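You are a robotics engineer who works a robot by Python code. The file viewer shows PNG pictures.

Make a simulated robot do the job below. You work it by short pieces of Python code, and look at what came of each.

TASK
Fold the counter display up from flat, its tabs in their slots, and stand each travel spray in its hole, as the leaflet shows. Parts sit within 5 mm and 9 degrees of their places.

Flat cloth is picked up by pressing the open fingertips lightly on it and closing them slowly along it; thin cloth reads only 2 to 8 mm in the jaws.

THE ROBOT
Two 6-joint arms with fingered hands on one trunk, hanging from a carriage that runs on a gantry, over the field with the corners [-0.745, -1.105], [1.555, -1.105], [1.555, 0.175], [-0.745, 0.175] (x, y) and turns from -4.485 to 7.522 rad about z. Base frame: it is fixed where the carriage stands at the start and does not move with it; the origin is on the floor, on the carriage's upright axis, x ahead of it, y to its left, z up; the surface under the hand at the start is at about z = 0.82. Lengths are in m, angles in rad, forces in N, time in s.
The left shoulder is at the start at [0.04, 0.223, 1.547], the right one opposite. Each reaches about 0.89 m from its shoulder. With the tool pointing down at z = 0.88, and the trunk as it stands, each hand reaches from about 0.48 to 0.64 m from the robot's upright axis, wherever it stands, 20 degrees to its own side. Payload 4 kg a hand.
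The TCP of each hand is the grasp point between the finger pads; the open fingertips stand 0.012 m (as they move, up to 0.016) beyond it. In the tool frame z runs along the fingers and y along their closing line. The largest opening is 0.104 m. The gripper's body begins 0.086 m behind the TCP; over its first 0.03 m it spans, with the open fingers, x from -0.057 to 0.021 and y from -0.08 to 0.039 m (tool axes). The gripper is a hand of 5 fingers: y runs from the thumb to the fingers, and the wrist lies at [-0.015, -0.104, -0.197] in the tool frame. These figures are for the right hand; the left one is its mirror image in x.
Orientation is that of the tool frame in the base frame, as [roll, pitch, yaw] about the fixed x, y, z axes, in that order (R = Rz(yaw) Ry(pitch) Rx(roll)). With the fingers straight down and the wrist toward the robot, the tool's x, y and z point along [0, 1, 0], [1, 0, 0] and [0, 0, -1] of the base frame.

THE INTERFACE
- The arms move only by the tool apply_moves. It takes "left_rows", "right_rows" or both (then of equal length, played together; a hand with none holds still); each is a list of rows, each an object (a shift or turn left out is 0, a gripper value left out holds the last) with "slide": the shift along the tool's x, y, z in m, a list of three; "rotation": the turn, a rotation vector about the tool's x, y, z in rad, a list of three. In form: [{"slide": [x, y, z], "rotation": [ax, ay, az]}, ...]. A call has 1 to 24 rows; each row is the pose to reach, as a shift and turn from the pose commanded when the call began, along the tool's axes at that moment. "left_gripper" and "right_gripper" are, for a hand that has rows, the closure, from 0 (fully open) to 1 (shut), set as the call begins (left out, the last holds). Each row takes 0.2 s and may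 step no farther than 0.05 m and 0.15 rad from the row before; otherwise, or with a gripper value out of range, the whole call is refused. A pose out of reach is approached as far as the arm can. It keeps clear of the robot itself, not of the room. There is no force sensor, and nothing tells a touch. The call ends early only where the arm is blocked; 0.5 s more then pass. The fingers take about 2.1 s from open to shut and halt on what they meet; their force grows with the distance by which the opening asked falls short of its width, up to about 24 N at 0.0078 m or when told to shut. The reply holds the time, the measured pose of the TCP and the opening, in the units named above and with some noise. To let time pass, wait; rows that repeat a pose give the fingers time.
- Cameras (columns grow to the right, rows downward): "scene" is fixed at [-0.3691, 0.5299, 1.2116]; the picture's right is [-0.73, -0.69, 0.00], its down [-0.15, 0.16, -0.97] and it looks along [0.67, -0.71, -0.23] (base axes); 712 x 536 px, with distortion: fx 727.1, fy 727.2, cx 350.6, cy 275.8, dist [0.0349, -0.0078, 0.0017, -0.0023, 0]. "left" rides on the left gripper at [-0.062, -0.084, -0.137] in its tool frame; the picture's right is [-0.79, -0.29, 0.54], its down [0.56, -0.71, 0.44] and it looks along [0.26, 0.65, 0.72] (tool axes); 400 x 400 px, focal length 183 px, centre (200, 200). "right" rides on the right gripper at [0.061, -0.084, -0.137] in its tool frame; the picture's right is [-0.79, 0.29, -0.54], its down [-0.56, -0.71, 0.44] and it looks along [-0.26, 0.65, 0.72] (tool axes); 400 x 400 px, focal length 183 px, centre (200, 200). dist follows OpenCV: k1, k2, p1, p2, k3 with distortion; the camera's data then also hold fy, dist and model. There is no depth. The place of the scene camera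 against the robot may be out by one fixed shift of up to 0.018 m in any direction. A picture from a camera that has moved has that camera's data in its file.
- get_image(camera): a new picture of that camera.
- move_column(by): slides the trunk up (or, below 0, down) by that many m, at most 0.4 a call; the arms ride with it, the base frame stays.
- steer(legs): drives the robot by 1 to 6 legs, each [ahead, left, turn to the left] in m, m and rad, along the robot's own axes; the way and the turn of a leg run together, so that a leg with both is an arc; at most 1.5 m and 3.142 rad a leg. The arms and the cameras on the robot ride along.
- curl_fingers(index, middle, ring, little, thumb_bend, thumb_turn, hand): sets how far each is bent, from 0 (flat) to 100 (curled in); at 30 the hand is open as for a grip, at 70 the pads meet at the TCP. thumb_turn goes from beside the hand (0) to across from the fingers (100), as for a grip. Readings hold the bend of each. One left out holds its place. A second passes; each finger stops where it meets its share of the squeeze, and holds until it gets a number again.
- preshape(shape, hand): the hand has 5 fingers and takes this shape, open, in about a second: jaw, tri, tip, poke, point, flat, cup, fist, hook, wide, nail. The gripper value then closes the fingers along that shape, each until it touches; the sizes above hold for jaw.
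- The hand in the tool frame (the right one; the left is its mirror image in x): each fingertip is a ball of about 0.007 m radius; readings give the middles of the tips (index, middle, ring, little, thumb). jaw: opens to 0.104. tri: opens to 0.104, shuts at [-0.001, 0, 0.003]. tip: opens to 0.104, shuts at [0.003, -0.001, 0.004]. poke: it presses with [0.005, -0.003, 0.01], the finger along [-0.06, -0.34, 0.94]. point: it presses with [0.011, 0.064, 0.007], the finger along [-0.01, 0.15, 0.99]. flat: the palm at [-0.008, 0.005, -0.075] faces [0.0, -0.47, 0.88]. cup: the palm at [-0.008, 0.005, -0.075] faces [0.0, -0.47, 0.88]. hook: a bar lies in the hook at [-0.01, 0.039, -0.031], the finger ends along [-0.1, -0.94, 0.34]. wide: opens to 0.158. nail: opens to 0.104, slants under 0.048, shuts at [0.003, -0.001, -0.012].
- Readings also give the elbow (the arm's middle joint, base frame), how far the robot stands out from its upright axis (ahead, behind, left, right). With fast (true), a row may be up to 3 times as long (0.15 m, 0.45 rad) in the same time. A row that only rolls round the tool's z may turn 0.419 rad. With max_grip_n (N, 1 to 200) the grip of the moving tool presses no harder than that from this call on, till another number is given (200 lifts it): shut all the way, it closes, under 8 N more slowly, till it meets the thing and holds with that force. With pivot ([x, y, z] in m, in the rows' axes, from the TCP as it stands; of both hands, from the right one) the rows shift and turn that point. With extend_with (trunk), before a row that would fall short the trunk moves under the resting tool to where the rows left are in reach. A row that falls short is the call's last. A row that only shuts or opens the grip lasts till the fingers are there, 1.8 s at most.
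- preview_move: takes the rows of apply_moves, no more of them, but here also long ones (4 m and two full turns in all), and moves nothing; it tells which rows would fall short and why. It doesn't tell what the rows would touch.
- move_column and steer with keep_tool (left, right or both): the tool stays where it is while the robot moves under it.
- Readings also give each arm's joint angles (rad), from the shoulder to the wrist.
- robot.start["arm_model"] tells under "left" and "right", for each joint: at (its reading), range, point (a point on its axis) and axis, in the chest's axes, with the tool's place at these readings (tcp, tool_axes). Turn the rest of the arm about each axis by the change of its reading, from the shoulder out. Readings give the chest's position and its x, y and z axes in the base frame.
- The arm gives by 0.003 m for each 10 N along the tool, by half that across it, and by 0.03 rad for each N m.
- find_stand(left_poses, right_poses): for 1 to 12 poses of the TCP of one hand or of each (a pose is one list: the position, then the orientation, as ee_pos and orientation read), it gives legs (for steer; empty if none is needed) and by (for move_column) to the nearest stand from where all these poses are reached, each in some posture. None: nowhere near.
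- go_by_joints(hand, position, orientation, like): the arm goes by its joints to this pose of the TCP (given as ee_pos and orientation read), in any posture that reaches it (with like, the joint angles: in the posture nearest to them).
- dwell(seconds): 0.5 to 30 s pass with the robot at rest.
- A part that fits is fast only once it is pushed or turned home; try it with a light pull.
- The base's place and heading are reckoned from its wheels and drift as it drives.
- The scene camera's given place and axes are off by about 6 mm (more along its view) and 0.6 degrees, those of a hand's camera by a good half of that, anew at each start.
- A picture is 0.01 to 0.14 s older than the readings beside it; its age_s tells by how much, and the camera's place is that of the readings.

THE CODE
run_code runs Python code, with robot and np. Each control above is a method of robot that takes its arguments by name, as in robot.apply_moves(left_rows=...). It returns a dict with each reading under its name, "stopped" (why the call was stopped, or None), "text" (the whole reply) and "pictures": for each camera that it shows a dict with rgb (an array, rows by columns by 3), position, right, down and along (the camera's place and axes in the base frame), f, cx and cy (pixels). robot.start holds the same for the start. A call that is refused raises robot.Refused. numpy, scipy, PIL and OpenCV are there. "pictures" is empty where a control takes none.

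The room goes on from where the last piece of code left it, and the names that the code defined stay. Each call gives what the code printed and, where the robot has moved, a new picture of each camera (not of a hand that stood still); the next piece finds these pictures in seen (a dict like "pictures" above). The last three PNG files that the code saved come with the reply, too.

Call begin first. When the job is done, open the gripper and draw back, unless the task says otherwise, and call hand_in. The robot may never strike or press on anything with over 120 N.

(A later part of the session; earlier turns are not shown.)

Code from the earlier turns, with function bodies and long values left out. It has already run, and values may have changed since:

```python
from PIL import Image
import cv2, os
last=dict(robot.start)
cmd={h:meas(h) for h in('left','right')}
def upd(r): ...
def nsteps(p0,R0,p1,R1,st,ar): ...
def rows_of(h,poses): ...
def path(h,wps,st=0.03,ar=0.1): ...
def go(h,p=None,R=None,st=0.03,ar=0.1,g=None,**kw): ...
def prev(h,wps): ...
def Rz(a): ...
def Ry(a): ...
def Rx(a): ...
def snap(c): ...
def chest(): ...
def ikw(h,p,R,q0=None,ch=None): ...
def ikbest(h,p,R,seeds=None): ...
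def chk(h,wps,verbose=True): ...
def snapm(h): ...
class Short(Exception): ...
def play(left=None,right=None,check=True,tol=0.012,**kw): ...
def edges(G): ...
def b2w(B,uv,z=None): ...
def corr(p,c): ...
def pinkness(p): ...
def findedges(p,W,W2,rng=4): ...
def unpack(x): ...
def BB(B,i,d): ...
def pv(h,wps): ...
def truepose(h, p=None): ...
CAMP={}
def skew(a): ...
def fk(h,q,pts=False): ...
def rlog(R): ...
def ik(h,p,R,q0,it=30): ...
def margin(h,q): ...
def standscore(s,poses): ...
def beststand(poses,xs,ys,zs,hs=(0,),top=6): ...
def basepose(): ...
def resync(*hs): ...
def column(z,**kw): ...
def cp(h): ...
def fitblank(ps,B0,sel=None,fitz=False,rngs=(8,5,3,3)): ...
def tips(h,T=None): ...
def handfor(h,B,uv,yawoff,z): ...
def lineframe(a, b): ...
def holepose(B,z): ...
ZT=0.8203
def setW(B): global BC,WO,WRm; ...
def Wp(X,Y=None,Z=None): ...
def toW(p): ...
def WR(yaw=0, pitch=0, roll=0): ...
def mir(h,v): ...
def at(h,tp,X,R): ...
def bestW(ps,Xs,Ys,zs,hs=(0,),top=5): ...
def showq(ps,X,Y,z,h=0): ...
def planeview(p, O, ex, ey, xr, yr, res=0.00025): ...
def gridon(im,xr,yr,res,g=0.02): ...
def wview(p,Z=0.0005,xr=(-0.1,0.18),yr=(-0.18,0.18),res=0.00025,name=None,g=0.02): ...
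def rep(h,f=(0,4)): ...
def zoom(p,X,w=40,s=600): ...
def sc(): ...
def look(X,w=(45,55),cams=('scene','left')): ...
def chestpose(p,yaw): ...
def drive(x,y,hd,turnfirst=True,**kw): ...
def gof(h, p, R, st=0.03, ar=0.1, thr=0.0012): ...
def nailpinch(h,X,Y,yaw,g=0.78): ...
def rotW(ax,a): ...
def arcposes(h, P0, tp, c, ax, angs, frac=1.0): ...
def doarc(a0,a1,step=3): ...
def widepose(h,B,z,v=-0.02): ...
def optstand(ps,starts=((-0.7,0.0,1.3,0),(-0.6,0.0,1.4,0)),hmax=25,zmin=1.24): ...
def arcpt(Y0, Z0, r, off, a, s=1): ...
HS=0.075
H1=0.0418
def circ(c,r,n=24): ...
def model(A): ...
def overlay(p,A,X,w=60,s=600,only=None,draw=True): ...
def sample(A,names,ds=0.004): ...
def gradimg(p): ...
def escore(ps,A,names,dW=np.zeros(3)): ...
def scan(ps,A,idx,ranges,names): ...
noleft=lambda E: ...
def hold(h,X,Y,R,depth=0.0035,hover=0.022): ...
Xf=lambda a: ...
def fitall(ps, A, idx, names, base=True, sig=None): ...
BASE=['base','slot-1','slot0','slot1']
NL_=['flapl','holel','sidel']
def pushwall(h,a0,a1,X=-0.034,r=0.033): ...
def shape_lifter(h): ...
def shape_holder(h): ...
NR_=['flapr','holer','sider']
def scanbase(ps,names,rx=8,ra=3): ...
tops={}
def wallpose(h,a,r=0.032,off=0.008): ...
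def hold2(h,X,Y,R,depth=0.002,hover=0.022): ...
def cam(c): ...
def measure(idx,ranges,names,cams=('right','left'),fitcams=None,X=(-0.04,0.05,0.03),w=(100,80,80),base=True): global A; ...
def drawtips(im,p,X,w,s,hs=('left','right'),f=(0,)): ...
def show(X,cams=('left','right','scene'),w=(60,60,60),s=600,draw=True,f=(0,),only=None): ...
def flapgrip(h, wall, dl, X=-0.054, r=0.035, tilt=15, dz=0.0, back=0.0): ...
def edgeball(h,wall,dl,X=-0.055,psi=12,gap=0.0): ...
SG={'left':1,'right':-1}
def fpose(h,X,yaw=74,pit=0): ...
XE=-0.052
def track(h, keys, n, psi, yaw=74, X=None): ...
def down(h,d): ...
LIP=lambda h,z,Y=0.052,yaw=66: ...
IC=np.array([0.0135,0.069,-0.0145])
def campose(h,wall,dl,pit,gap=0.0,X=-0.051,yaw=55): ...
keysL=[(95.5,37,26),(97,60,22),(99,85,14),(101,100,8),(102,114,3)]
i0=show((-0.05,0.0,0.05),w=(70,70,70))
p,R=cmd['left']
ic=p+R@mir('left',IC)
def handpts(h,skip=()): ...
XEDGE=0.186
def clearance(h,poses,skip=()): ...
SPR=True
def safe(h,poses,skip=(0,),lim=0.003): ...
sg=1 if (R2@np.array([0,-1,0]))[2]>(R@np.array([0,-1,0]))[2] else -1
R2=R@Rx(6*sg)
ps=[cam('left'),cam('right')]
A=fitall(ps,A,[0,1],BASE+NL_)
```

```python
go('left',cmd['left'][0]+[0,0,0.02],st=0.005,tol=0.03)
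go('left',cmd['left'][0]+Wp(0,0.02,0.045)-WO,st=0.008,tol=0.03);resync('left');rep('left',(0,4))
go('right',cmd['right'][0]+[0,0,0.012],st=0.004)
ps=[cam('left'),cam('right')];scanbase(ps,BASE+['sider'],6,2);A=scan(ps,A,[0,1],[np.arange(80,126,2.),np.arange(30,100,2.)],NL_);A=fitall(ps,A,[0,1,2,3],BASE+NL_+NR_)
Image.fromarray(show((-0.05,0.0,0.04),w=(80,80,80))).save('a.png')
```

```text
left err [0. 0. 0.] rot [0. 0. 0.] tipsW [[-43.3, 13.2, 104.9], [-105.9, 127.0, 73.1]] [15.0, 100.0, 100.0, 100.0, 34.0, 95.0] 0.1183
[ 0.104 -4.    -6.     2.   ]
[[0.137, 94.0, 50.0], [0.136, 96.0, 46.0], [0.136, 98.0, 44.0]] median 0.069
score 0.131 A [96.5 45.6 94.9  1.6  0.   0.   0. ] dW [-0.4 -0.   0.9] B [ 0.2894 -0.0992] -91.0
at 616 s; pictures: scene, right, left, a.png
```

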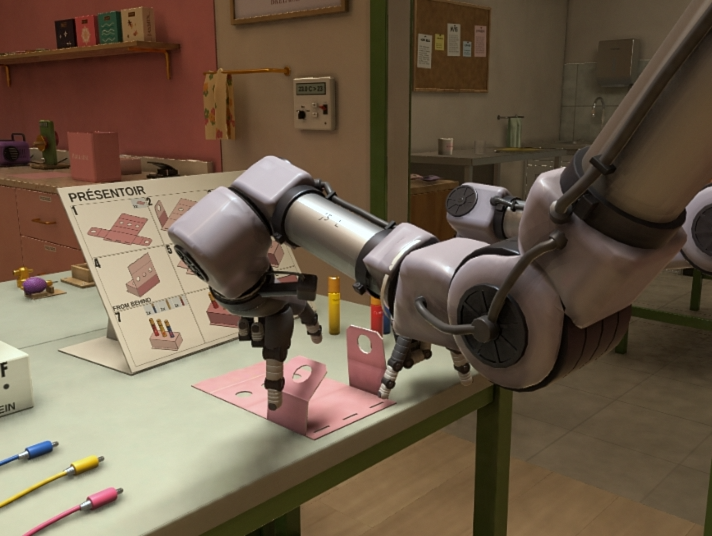

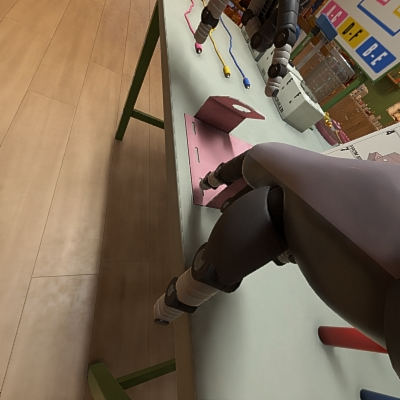

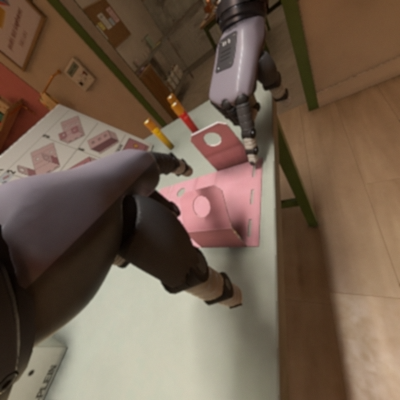

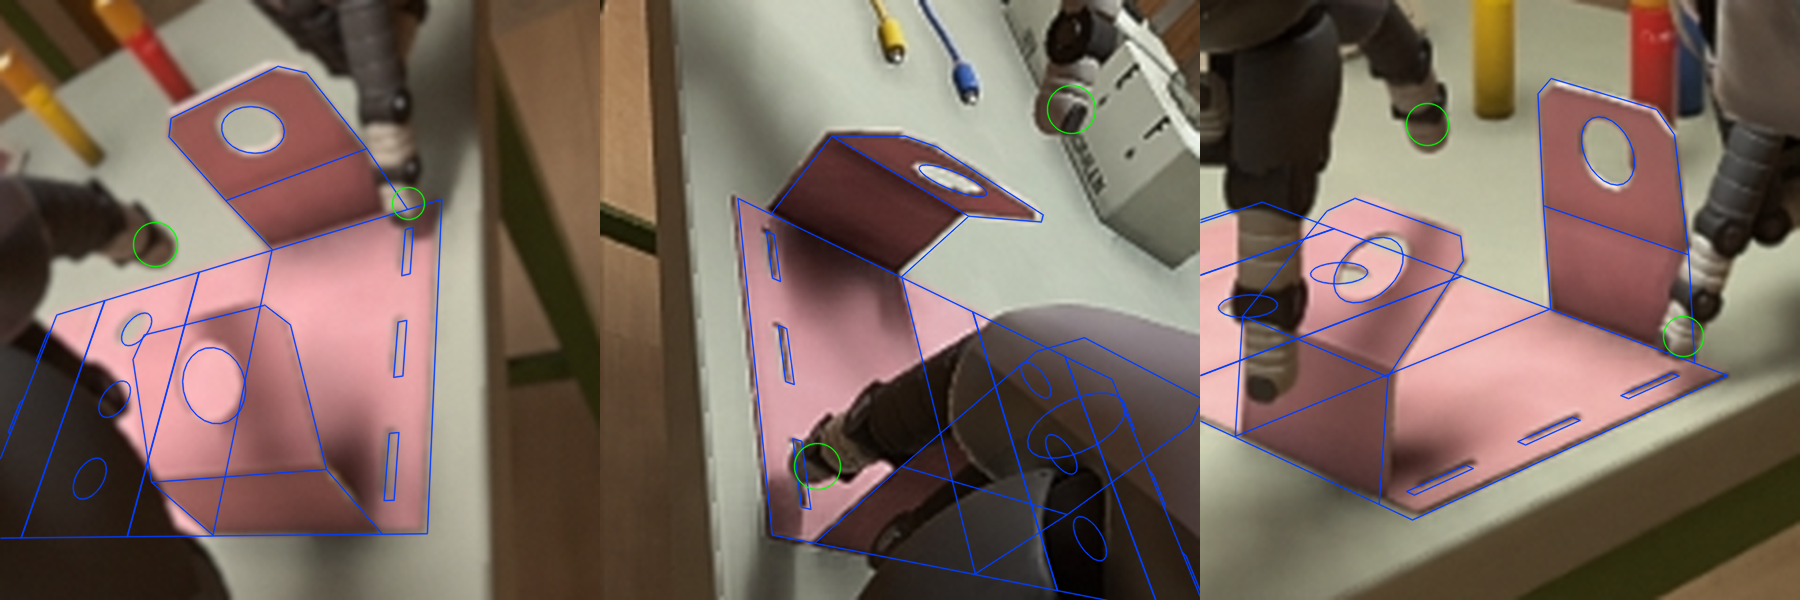

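```python
import inspect
show((-0.035,0,0.04),w=(130,130,110))
print(last['text'] if 'text' in last else last)
```

```text
taken
at 616 s; pictures: none, as the robot has not moved
```

```python
from PIL import Image
Image.fromarray(show((-0.035,0,0.04),w=(130,130,110))).save('v.png')
Image.fromarray(cam('scene')['rgb']).save('s.png')
print({k:v for k,v in last.items() if k not in('pictures','text')})
```

```text
{'stopped': None, 'clock': 615.6, 'left_ee_pos': [0.2248, -0.0021, 0.902], 'left_orientation': [2.999, 0.003, 0.5], 'left_grip_width': 0.1183, 'left_shape': 'fingers', 'left_bend': [15.0, 100.0, 100.0, 100.0, 34.0, 95.0], 'left_fingertips': [[-0.013, 0.0808, -0.0095], [0.0101, -0.0078, -0.058], [0.0266, -0.0095, -0.063], [0.0425, -0.0114, -0.0667], [-0.005, -0.052, 0.0037]], 'left_joint angles': [0.511, -0.112, 0.0, 1.299, 0.545, -1.351, -0.963], 'left_elbow': [-0.1424, 0.1071, 1.0737], 'right_ee_pos': [0.19, -0.2167, 0.8401], 'right_orientation': [-3.14, 0.001, 2.639], 'right_grip_width': 0.1097, 'right_shape': 'fingers', 'right_bend': [27.0, 100.0, 100.0, 100.0, 28.0, 96.0], 'right_fingertips': [[0.0105, 0.0614, 0.0009], [-0.0095, -0.0067, -0.0571], [-0.0255, -0.0093, -0.0629], [-0.041, -0.0104, -0.0674], [0.0029, -0.0625, 0.0012]], 'right_joint angles': [0.548, -0.119, 0.0, 1.079, 0.475, -1.333, -1.136], 'right_elbow': [-0.1594, -0.2614, 1.0806], 'trunk travel left (down, up)': [-0.531, 0.269], 'robot x, y, heading': [-0.3917, -0.0634, -0.069], 'stands out': [0.667, 0.094, 0.284, 0.285], 'chest position': [-0.3882, -0.062, 1.3574], 'chest axes': [[0.9976, -0.0698, 0.0], [0.0698, 0.9976, 0.0], [0.0, 0.0, 1.0]], 'arm_model': {'left': {'at': [0.37176, 0.33912, 0.0, 1.27043, 0.38642, -1.01561, -0.11606], 'range': [[-1.15192, 2.96706], [-0.40143, 2.56563], [0.0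, 0.0], [0.03491, 2.51327], [-2.86234, 2.86234], [-2.00713, 2.00713], [-3.00197, 3.00197]], 'point': [[0.04, 0.1524, 0.0], [0.04, 0.223, 0.0], [0.0754, 0.2573, -0.0907], [0.1861, 0.3375, -0.2913], [0.2856, 0.3568, -0.3114], [0.4881, 0.4397, -0.2975], [0.5212, 0.4397, -0.3414]], 'axis': [[0.0, -1.0, 0.0], [0.9317, 0.0, 0.3633], [0.0, 0.0, 0.0], [0.1209, -0.943, -0.31], [-0.9913, -0.0985, -0.087], [0.0925, -0.9933, 0.0697], [-0.6018, 0.0, 0.7986]], 'slides': [False, False, False, False, False, False, False], 'tcp': [0.5925, 0.4247, -0.4947], 'tool_axes': [[0.0, 1.0, 0.0], [1.0, 0.0, 0.0], [0.0, 0.0, -1.0]]}, 'right': {'at': [-0.61279, 1.22382, 0.0, 2.04221, 0.50457, -0.64228, 0.79133], 'range': [[-1.15192, 2.96706], [-0.40143, 2.56563], [0.0, 0.0], [0.03491, 2.51327], [-2.86234, 2.86234], [-2.00713, 2.00713], [-3.00197, 3.00197]], 'point': [[0.04, -0.1523, 0.0], [0.04, -0.223, 0.0], [0.0198, -0.3201, -0.0287], [-0.0025, -0.5466, -0.1131], [0.0843, -0.5298, -0.1667], [0.2916, -0.484, -0.221], [0.3247, -0.484, -0.265]], 'axis': [[0.0, -1.0, 0.0], [-0.8181, 0.0, 0.5751], [0.0, 0.0, 0.0], [0.5408, -0.3401, 0.7693], [0.8177, 0.427, -0.386], [0.5688, -0.7027, 0.4274], [0.6015, 0.001, -0.7988]], 'slides': [False, False, False, False, False, False, False], 'tcp': [0.3959, -0.4688, -0.4183], 'tool_axes': [[-0.0008, 1.0, 0.0007], [1.0, 0.0008, -0.0003], [-0.0003, 0.0007, -1.0]]}}, "right joints allow a turn about the tool's z of": [0.524, -0.524], 'taken': '', "left joints allow a turn about the tool's z of": [0.873, -0.349], 'right hand out of reach, approached as far as the arm can': "row 2 (row 2: the arm would meet the robot's body; short by 0.024 m and 0.035 rad)", 'left hand out of reach, approached as far as the arm can': "row 4 (row 4: the arm would meet the robot's body; short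 by 0.007 m and 0.087 rad)"}
at 616 s; pictures: v.png, s.png
```

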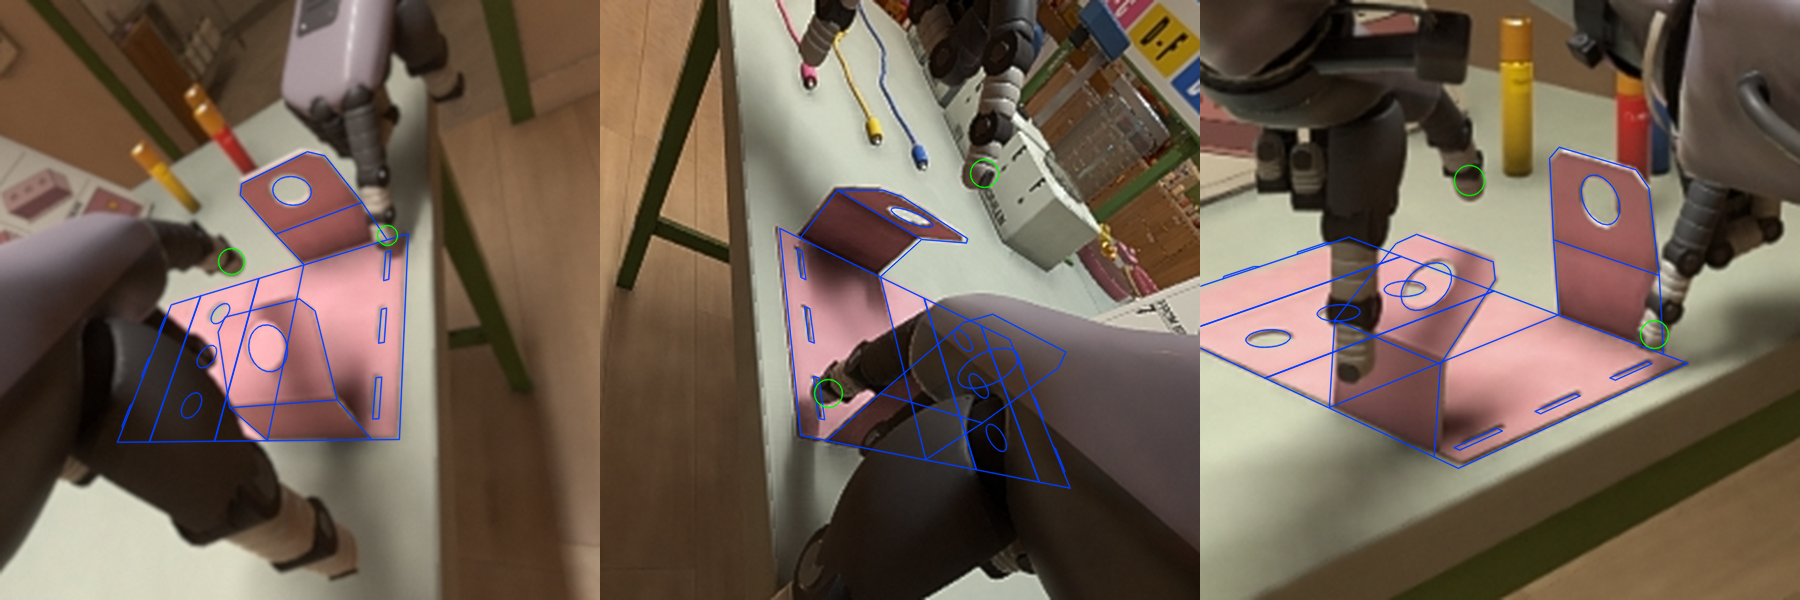

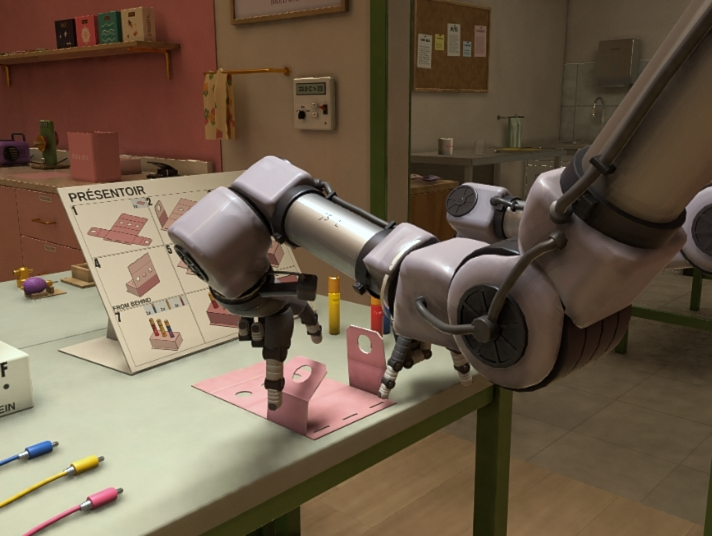

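```python
go('left',cmd['left'][0]+[0,0.02,0.05])
upd(robot.preshape(shape='point',hand='left'));upd(robot.dwell(seconds=1))
print(last['left_bend'],last['left_fingertips'])
Image.fromarray(np.hstack([cv2.resize(cam('right')['rgb'],(600,600)),cv2.resize(cam('left')['rgb'],(600,600))])).save('v.png')
```

```text
[29.0, 100.0, 100.0, 100.0, 99.0, 87.0] [[-0.0111, 0.0622, 0.0003], [0.0099, -0.0064, -0.0567], [0.0258, -0.01, -0.0624], [0.0418, -0.0105, -0.0669], [-0.018, 0.0308, -0.0275]]
at 619 s; pictures: scene, left, v.png
```

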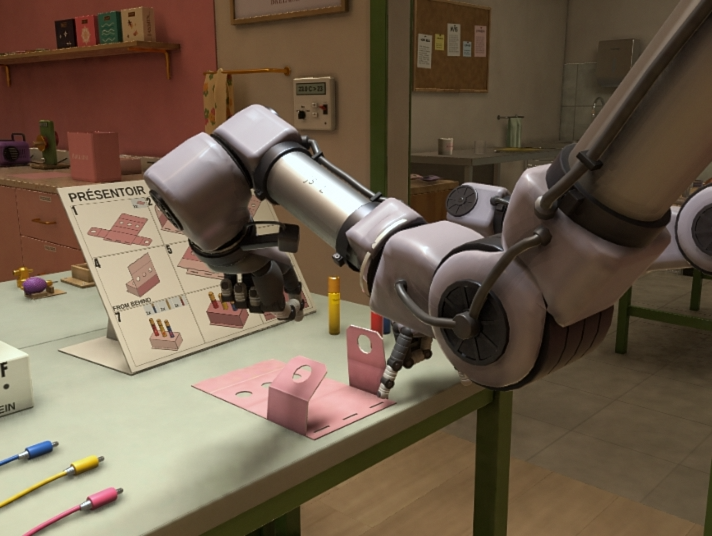

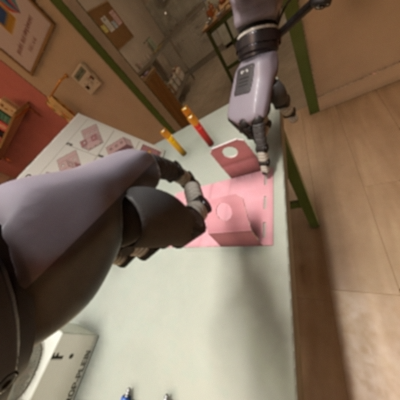

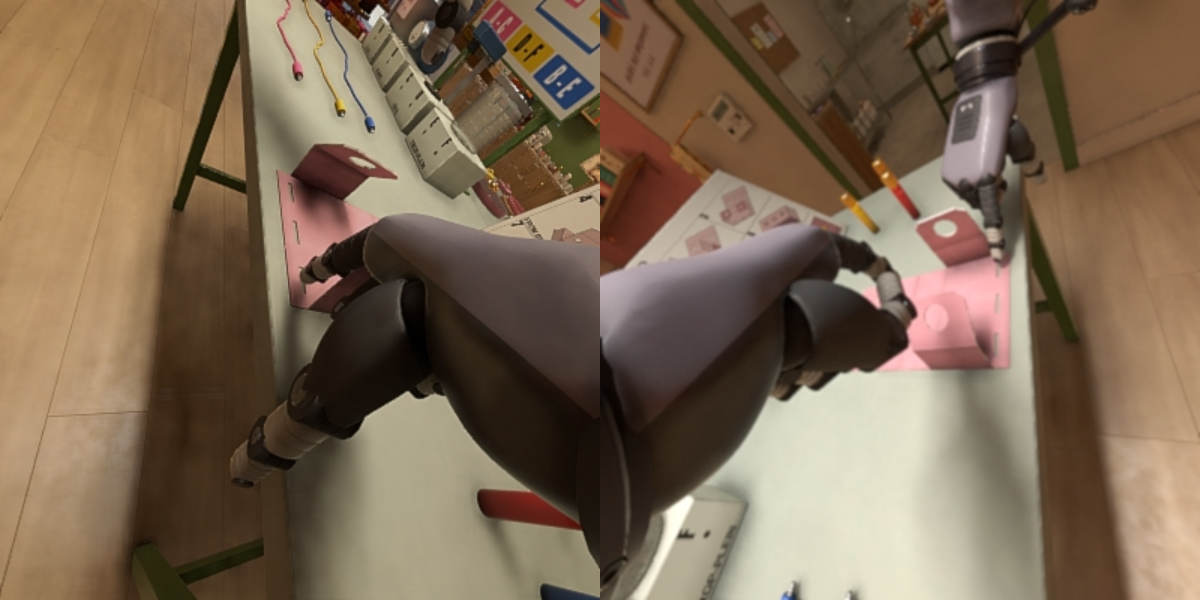

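```python
for tb,tt in((30,0),(30,0),(30,0),(30,0),(60,0),(0,0),(0,0),(30,40),(30,40)):
    upd(robot.curl_fingers(hand='left',index=14,thumb_bend=tb,thumb_turn=tt));print(last['left_bend'],last['left_fingertips'][0],last['left_fingertips'][4])
upd(robot.curl_fingers(hand='left',index=14,thumb_bend=30,thumb_turn=0))
upd(robot.curl_fingers(hand='left',index=14,thumb_bend=30,thumb_turn=0))
Image.fromarray(np.hstack([cv2.resize(cam('right')['rgb'],(600,600)),cv2.resize(cam('left')['rgb'],(600,600))])).save('v.png')
```

```text
[14.0, 100.0, 100.0, 100.0, 33.0, 32.0] [-0.0127, 0.0796, -0.009] [-0.0896, -0.0479, -0.0386]
[14.0, 100.0, 100.0, 100.0, 35.0, 1.0] [-0.0127, 0.0796, -0.009] [-0.1083, -0.0288, -0.0775]
[14.0, 100.0, 100.0, 100.0, 35.0, 0.0] [-0.0127, 0.0796, -0.009] [-0.1079, -0.0291, -0.0796]
[14.0, 100.0, 100.0, 100.0, 35.0, 0.0] [-0.0127, 0.0796, -0.009] [-0.1079, -0.0291, -0.0796]
[14.0, 100.0, 100.0, 100.0, 35.0, 0.0] [-0.0127, 0.0796, -0.009] [-0.099, -0.0007, -0.0671]
[14.0, 100.0, 100.0, 100.0, 0.0, 0.0] [-0.0127, 0.0796, -0.009] [-0.1068, -0.045, -0.0896]
[14.0, 100.0, 100.0, 100.0, 0.0, 0.0] [-0.0127, 0.0796, -0.009] [-0.1073, -0.0469, -0.0892]
[14.0, 100.0, 100.0, 100.0, 30.0, 34.0] [-0.0127, 0.0796, -0.009] [-0.0882, -0.0486, -0.0366]
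[14.0, 100.0, 100.0, 100.0, 30.0, 39.0] [-0.0127, 0.0796, -0.009] [-0.0836, -0.051, -0.0303]
at 631 s; pictures: scene, left, v.png
```

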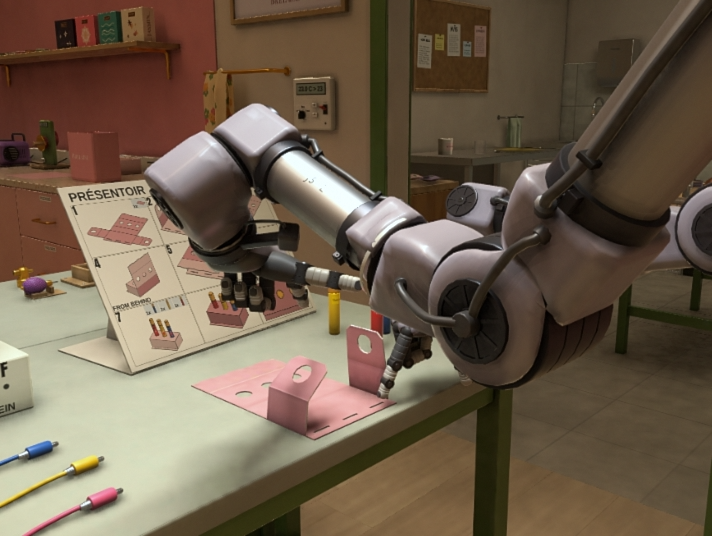

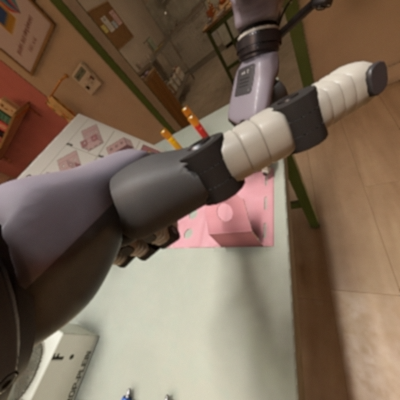

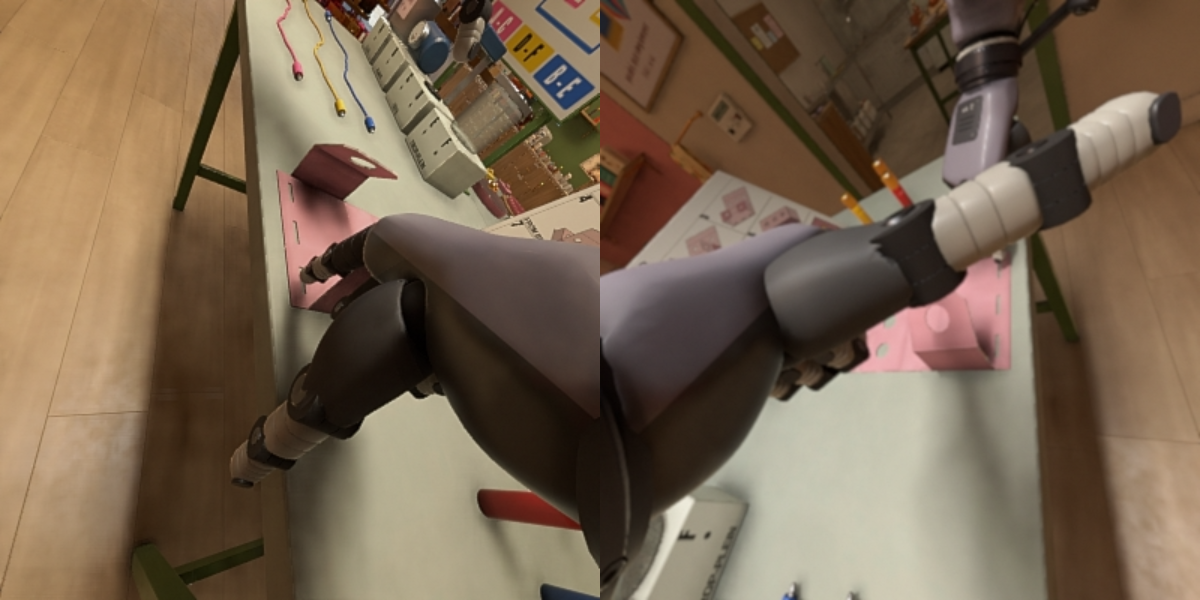

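```python
for i in range(2): upd(robot.curl_fingers(hand='left',index=13,thumb_bend=30,thumb_turn=68))
print(last['left_bend'],last['left_fingertips'][0],last['left_fingertips'][4])
keysL=[(95.5,37,26),(96,60,22),(96,85,14),(96,100,8),(96,114,3)]
for k in keysL:
    P=campose('left',*k);print(k,clearance('left',[P],(0,)),toW(tips('left',P))[[0,4]].round(3).tolist())
chk('left',[campose('left',*keysL[0],gap=0.02)]+[campose('left',*k) for k in keysL])
print(toW(tips('right'))[[0,4]].round(4), [clearance('right',[LIP('right',z)],(0,)) for z in(0.0085,0)])
```

```text
[14.0, 100.0, 100.0, 100.0, 15.0, 64.0] [-0.0127, 0.0812, -0.0093] [-0.0506, -0.0597, -0.0091]
(95.5, 37, 26) (0.0368, 'tip4', 0) [[-0.043, 0.025, 0.082], [-0.146, 0.107, 0.02]]
(96, 60, 22) (0.0345, 'thumbmcp', 0) [[-0.043, 0.012, 0.064], [-0.149, 0.097, 0.011]]
(96, 85, 14) (0.0256, 'pip1', 0) [[-0.043, 0.008, 0.04], [-0.152, 0.098, 0.005]]
(96, 100, 8) (0.0187, 'pip1', 0) [[-0.043, 0.01, 0.025], [-0.154, 0.102, 0.005]]
(96, 114, 3) (0.0124, 'pip1', 0) [[-0.043, 0.015, 0.012], [-0.155, 0.109, 0.004]]
left ok min margin 0.08 [ 0.48 -0.16  0.    1.09  0.41 -1.13 -0.96]
[[-0.0784 -0.0576  0.0171]
 [-0.1297 -0.1725  0.0175]] [(0.0129, 'tip4', 0), (0.0108, 'tip4', 0)]
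at 633 s; pictures: scene, left
```

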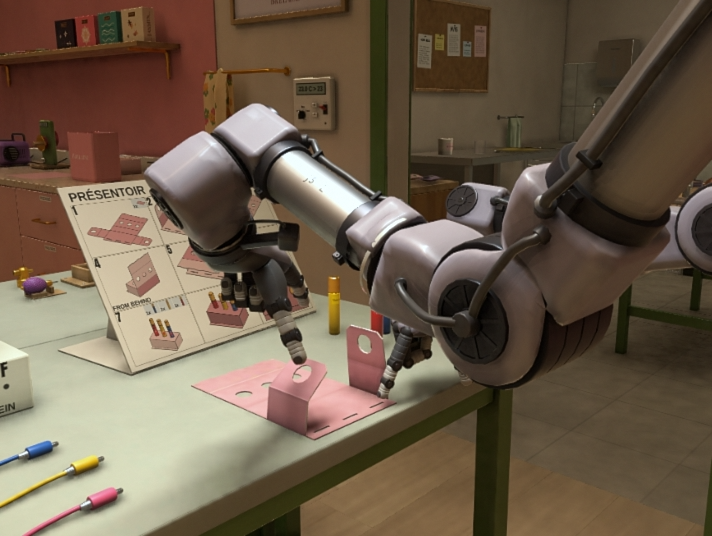

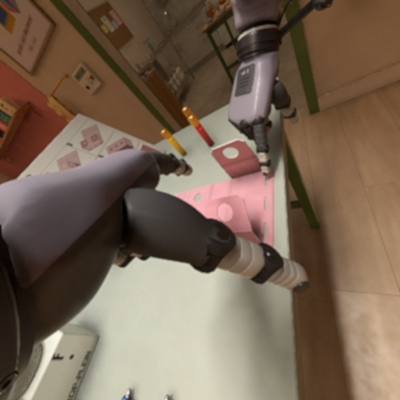

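```python
resync()
gof('right',*LIP('right',0.016,Y=0.050))
go('right',*LIP('right',0.008,Y=0.050),st=0.004);rep('right')
go('right',*LIP('right',0.000,Y=0.050),st=0.003);rep('right')
gof('left',*campose('left',96,46,25,gap=0.012));rep('left')
Image.fromarray(show((-0.035,0.02,0.04),w=(130,110,110))).save('v.png')
```

```text
right err [-0.4 -0.4 -2.5] rot [-3. -3. -3.] tipsW [[-77.5, -47.5, 6.2], [-120.6, -165.7, 6.1]] [27.0, 100.0, 100.0, 100.0, 28.0, 96.0] 0.1101
right off by [ 0.0027 -0.0001  0.0042] 0.023
right err [1.1 0.4 3.5] rot [-22.  -2.  -6.] tipsW [[-76.2, -46.7, 5.5], [-118.9, -164.9, 2.9]] [27.0, 100.0, 100.0, 100.0, 28.0, 96.0] 0.1101
left err [-0.1  0.   1.1] rot [-1. -2. -6.] tipsW [[-42.4, 19.1, 88.7], [-144.8, 103.2, 27.6]] [14.0, 100.0, 100.0, 100.0, 9.0, 66.0] 0.1301
at 638 s; pictures: scene, right, left, v.png
```

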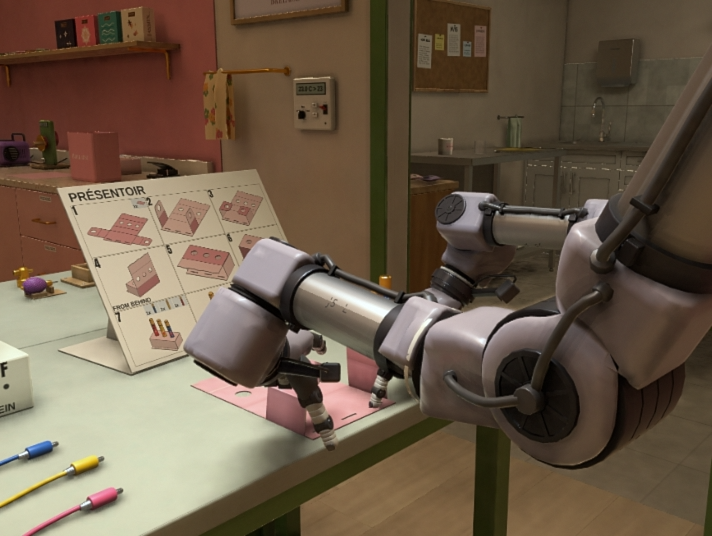

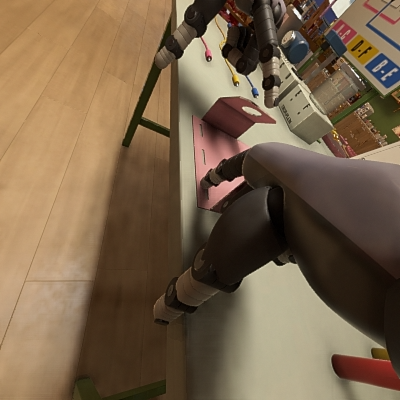

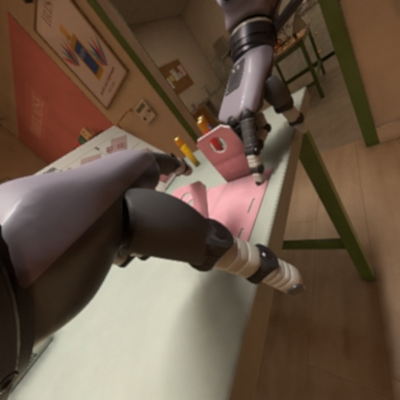

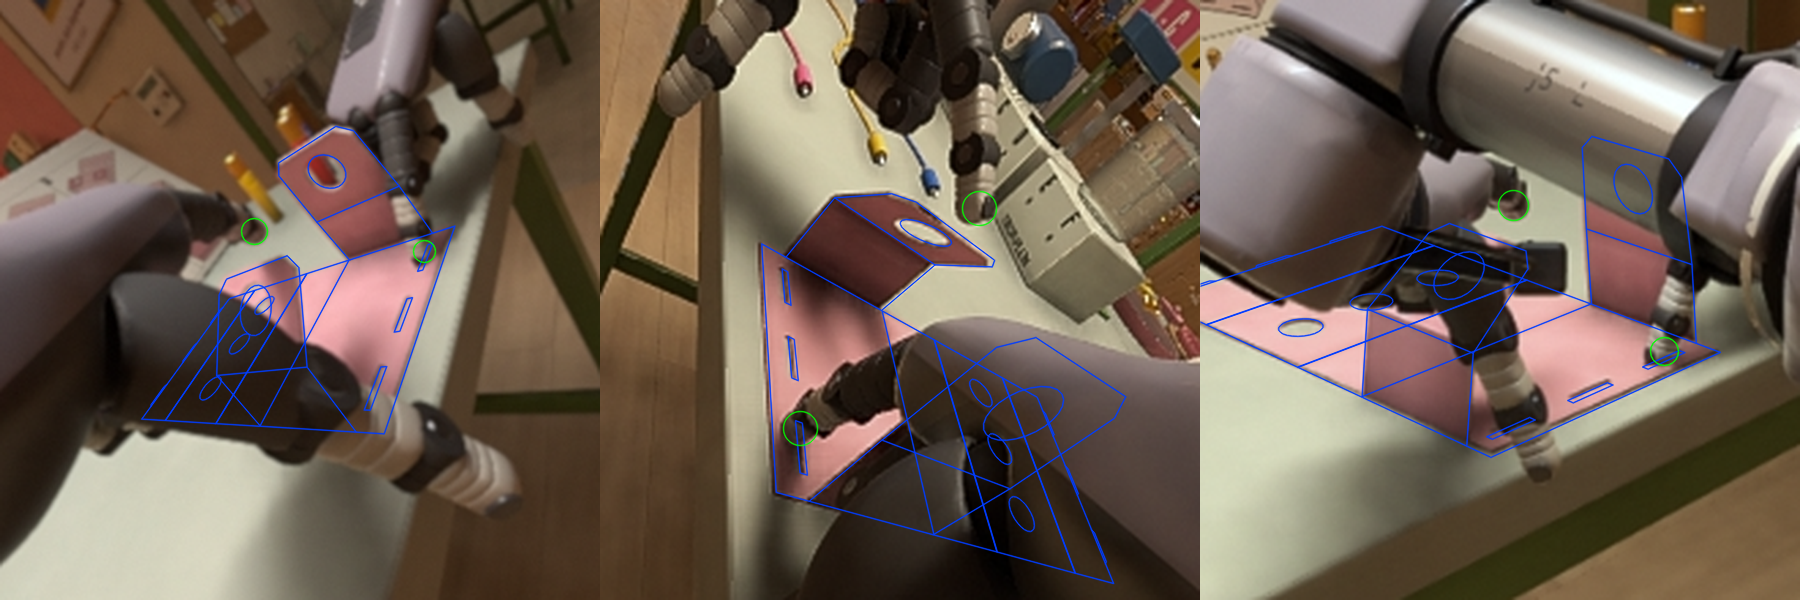

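```python
go('right',*LIP('right',-0.002,Y=0.050),st=0.003)
def camto(h,keys,n=4,**kw):
    ps=[]
    for k0,k1 in zip(keys[:-1],keys[1:]):
        for t in np.linspace(0,1,n+1)[1:]:
            ps.append(campose(h,*(np.array(k0)*(1-t)+np.array(k1)*t),**kw))
    return ps
go('left',*campose('left',96,46,25),st=0.004)
play(left=safe('left',camto('left',[(96,46,25),(94,65,21),(93,85,14)],5)));rep('left');rep('right')
print(NL_,BASE)
Image.fromarray(measure([0,1],[np.arange(85,125,3),np.arange(40,110,4)],NL_,fitcams=('right',),X=(-0.04,0.04,0.03))).save('v.png')
```

```text
right off by [ 0.0029 -0.0004  0.0038] 0.029
left err [-0.1  1.6  3.4] rot [-11.   4.   1.] tipsW [[-45.1, 13.1, 44.4], [-150.0, 104.0, 9.5]] [15.0, 100.0, 100.0, 100.0, 9.0, 66.0] 0.1266
right err [2.7 1.6 4.4] rot [-30.  -0.  -6.] tipsW [[-75.7, -44.4, 6.4], [-117.3, -163.7, 1.3]] [25.0, 100.0, 100.0, 100.0, 28.0, 96.0] 0.1115
['flapl', 'holel', 'sidel'] ['base', 'slot-1', 'slot0', 'slot1']
[[0.082, 85.0, 92.0], [0.082, 88.0, 88.0], [0.079, 91.0, 84.0]] median 0.053
score 0.077 A [87.7 88.6 94.9  1.6  0.   0.   0. ] dW [-1.2  1.6  0.1] B [ 0.2882 -0.0977] -90.9
at 643 s; pictures: scene, left, v.png
```

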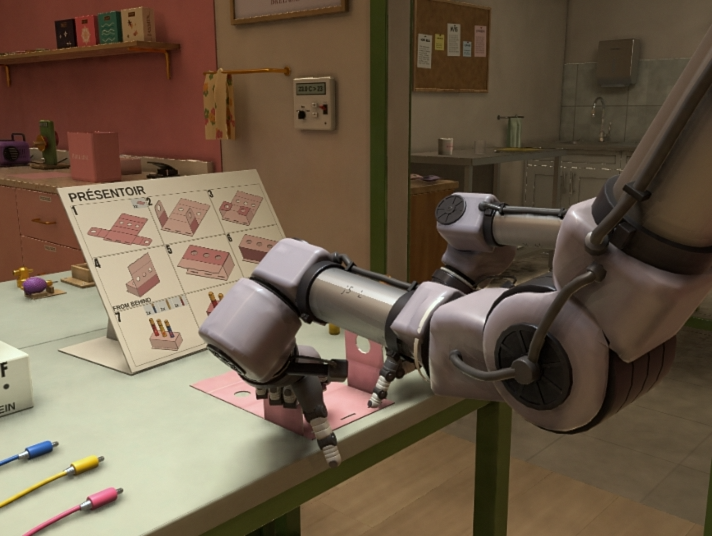

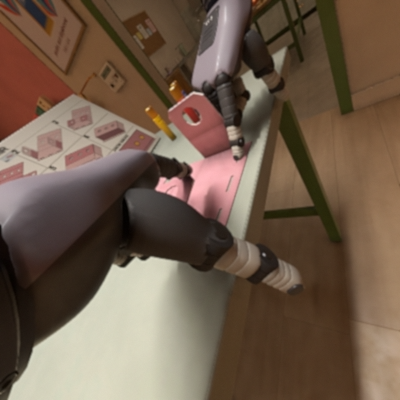

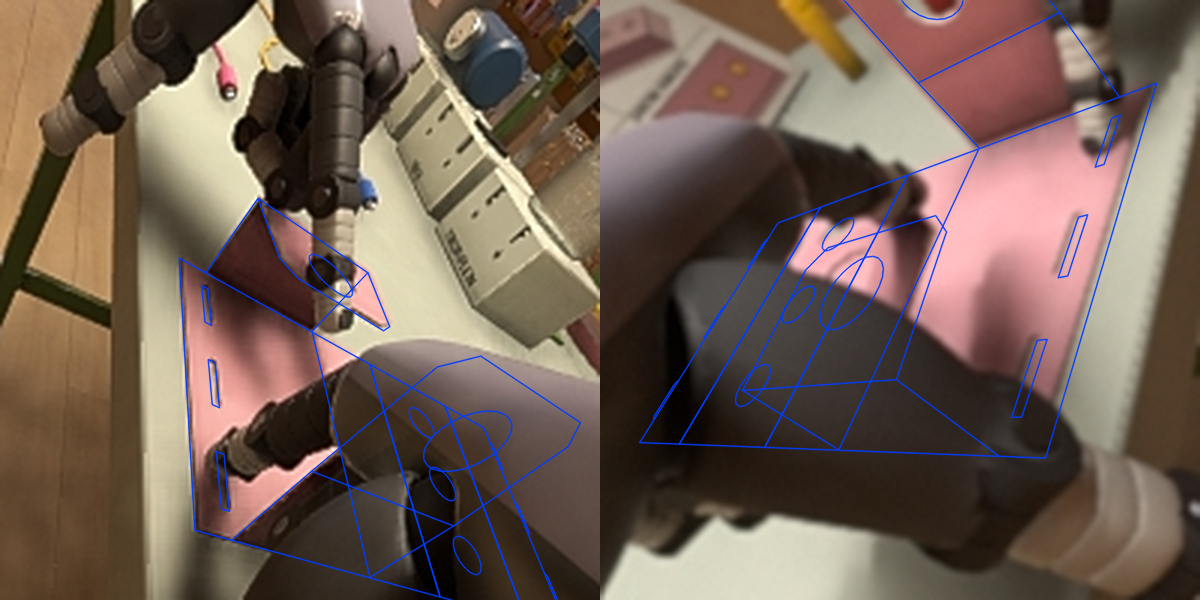

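```python
play(left=safe('left',camto('left',[(93,85,14),(94,100,8),(95,114,3)],4)));upd(robot.dwell(seconds=1));rep('left');rep('right')
Image.fromarray(measure([0,1],[np.arange(76,115,3),np.arange(90,135,4)],NL_,fitcams=('right',),X=(-0.04,0.04,0.03))).save('v.png')
```

```text
left off by [0.003  0.001  0.0031] 0.019
left err [1.8 2.3 5.1] rot [-12.  12.  -5.] tipsW [[-42.1, 17.4, 18.8], [-151.2, 113.5, 7.6]] [12.0, 100.0, 100.0, 100.0, 9.0, 66.0] 0.131
right err [ 3.8 -0.9  3.4] rot [-24.  -2.  -3.] tipsW [[-71.9, -46.5, 4.6], [-115.5, -167.6, 0.7]] [24.0, 100.0, 100.0, 100.0, 28.0, 96.0] 0.1139
[[0.056, 109.0, 102.0], [0.056, 112.0, 102.0], [0.056, 112.0, 98.0]] median 0.049
score 0.056 A [108.8 113.7  94.9   1.6   0.    0.    0. ] dW [ 1.  -0.4  0.4] B [ 0.2892 -0.0981] -90.5
at 647 s; pictures: scene, left, v.png
```

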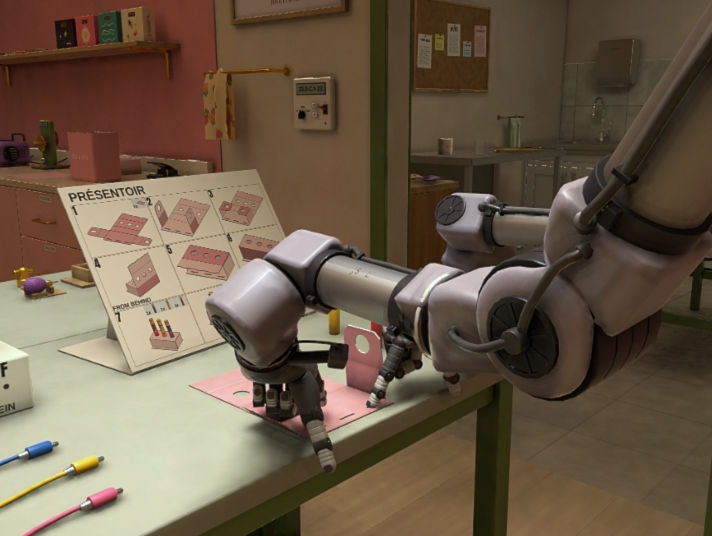

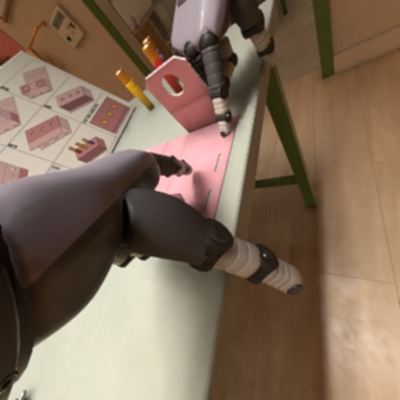

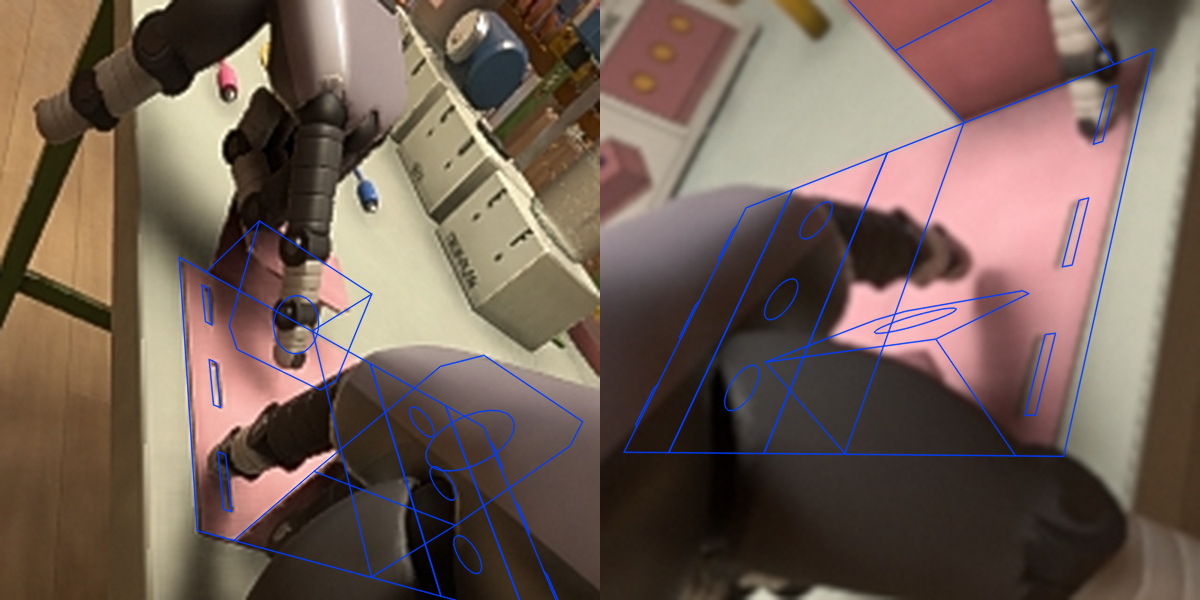

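```python
p=cam('right')
A=scan([p],A,[0,1],[np.arange(50,115,3),np.arange(90,150,3)],NL_)
Image.fromarray(np.hstack([overlay(p,A,(-0.04,0.05,0.03),60,700,draw=False),overlay(p,A,(-0.04,0.05,0.03),60,700)])).save('v.png')
```

```text
[[0.051, 50.0, 135.0], [0.049, 50.0, 138.0], [0.047, 53.0, 135.0]] median 0.033
at 647 s; pictures: v.png
```

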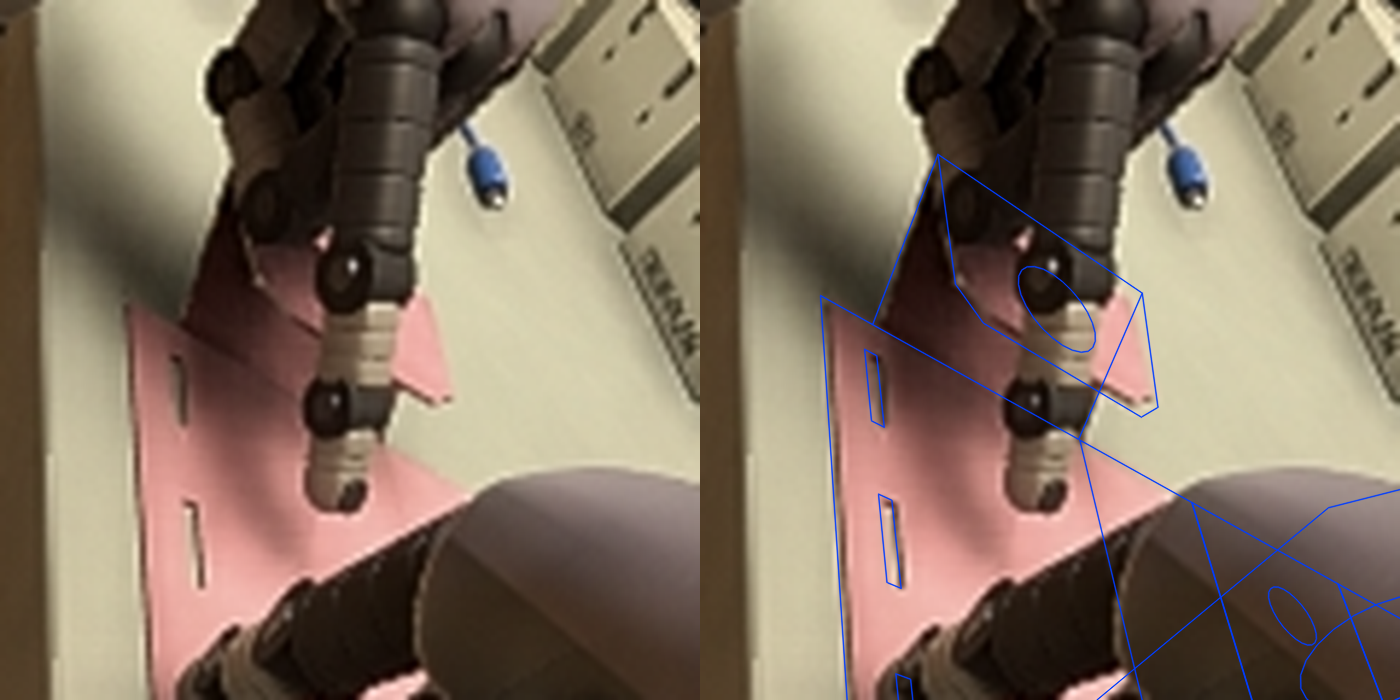

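```python
play(left=camto('left',[(95,114,3),(94,100,8),(93,85,14),(94,65,21),(96,46,25)],2),tol=0.02)
go('left',*campose('left',96,46,25,gap=0.015))
upd(robot.dwell(seconds=1))
Image.fromarray(measure([0,1],[np.arange(55,110,3),np.arange(70,130,3)],NL_,fitcams=('right',),X=(-0.04,0.04,0.03))).save('v.png')
```

```text
[[0.111, 55.0, 109.0], [0.103, 55.0, 106.0], [0.103, 58.0, 106.0]] median 0.060
score 0.090 A [ 47.7 113.6  94.9   1.6   0.    0.    0. ] dW [ 0.5 -2.6 -0.8] B [ 0.2897 -0.1007] -91.3
at 650 s; pictures: scene, left, v.png
```

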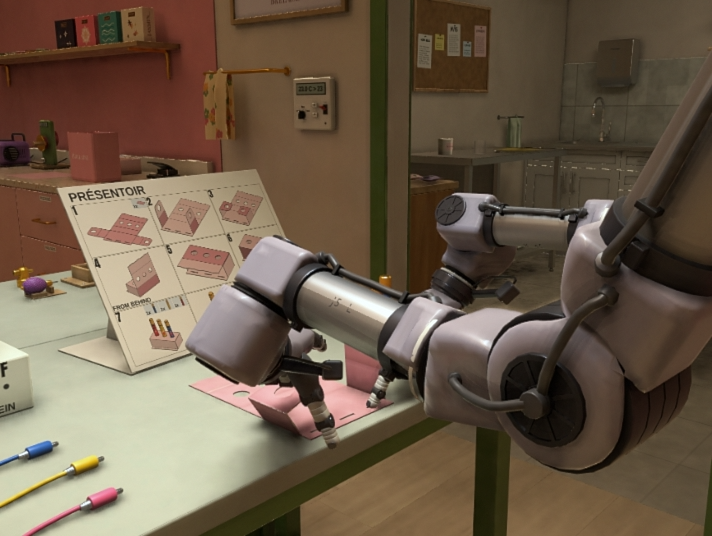

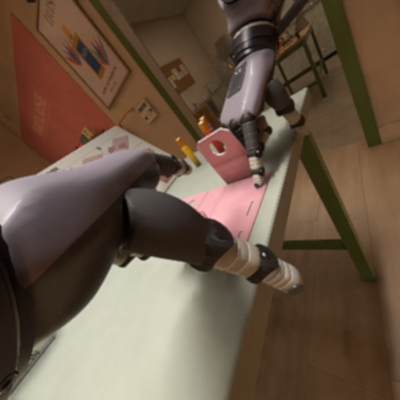

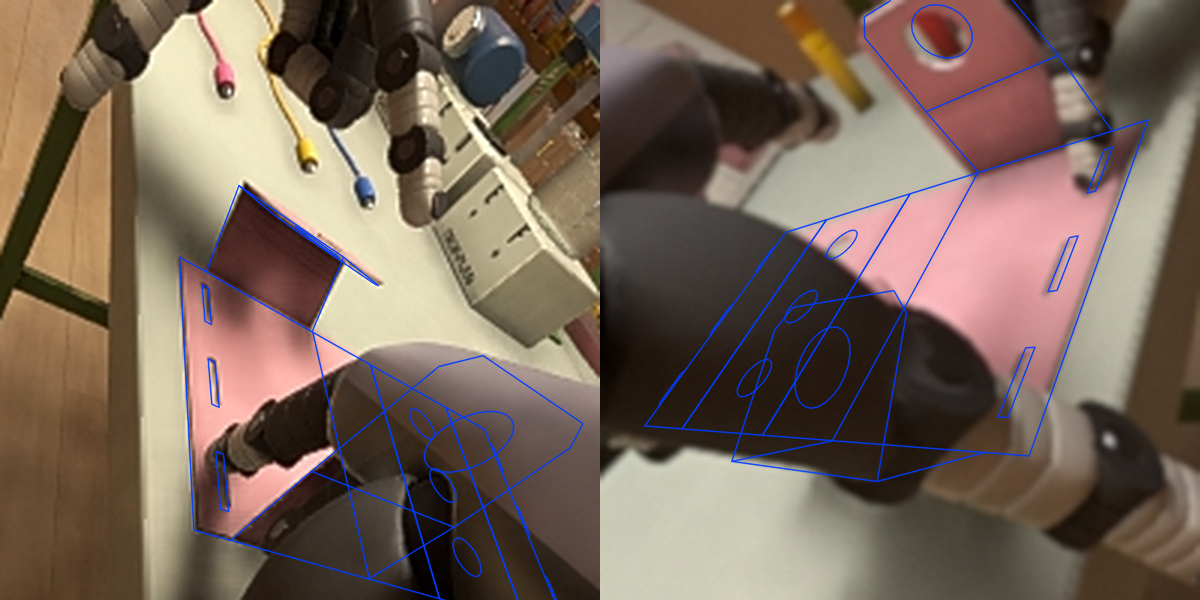

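```python
go('left',*at('left',IC,[-0.07,0.06,0.15],WR(-45,5)))
for i in range(2): upd(robot.curl_fingers(hand='left',index=14,thumb_bend=30,thumb_turn=98))
ps=[cam(c) for c in('right','left','scene')]
setW([0.2892,-0.0985,np.radians(-90.8),BC[3]])
A=scan(ps,A,[0,1],[np.arange(40,80,3),np.arange(85,130,3)],NL_)
A=fitall(ps,A,[0,1],BASE+NL_)
Image.fromarray(show((-0.035,0.05,0.03),w=(90,90,80))).save('v.png')
```

```text
[[0.167, 55.0, 109.0], [0.165, 55.0, 106.0], [0.162, 55.0, 103.0]] median 0.108
score 0.188 A [ 58.1 105.9  94.9   1.6   0.    0.    0. ] dW [ 1.6  1.4 -0.3] B [ 0.2908 -0.0971] -91.1
at 653 s; pictures: scene, left, v.png
```

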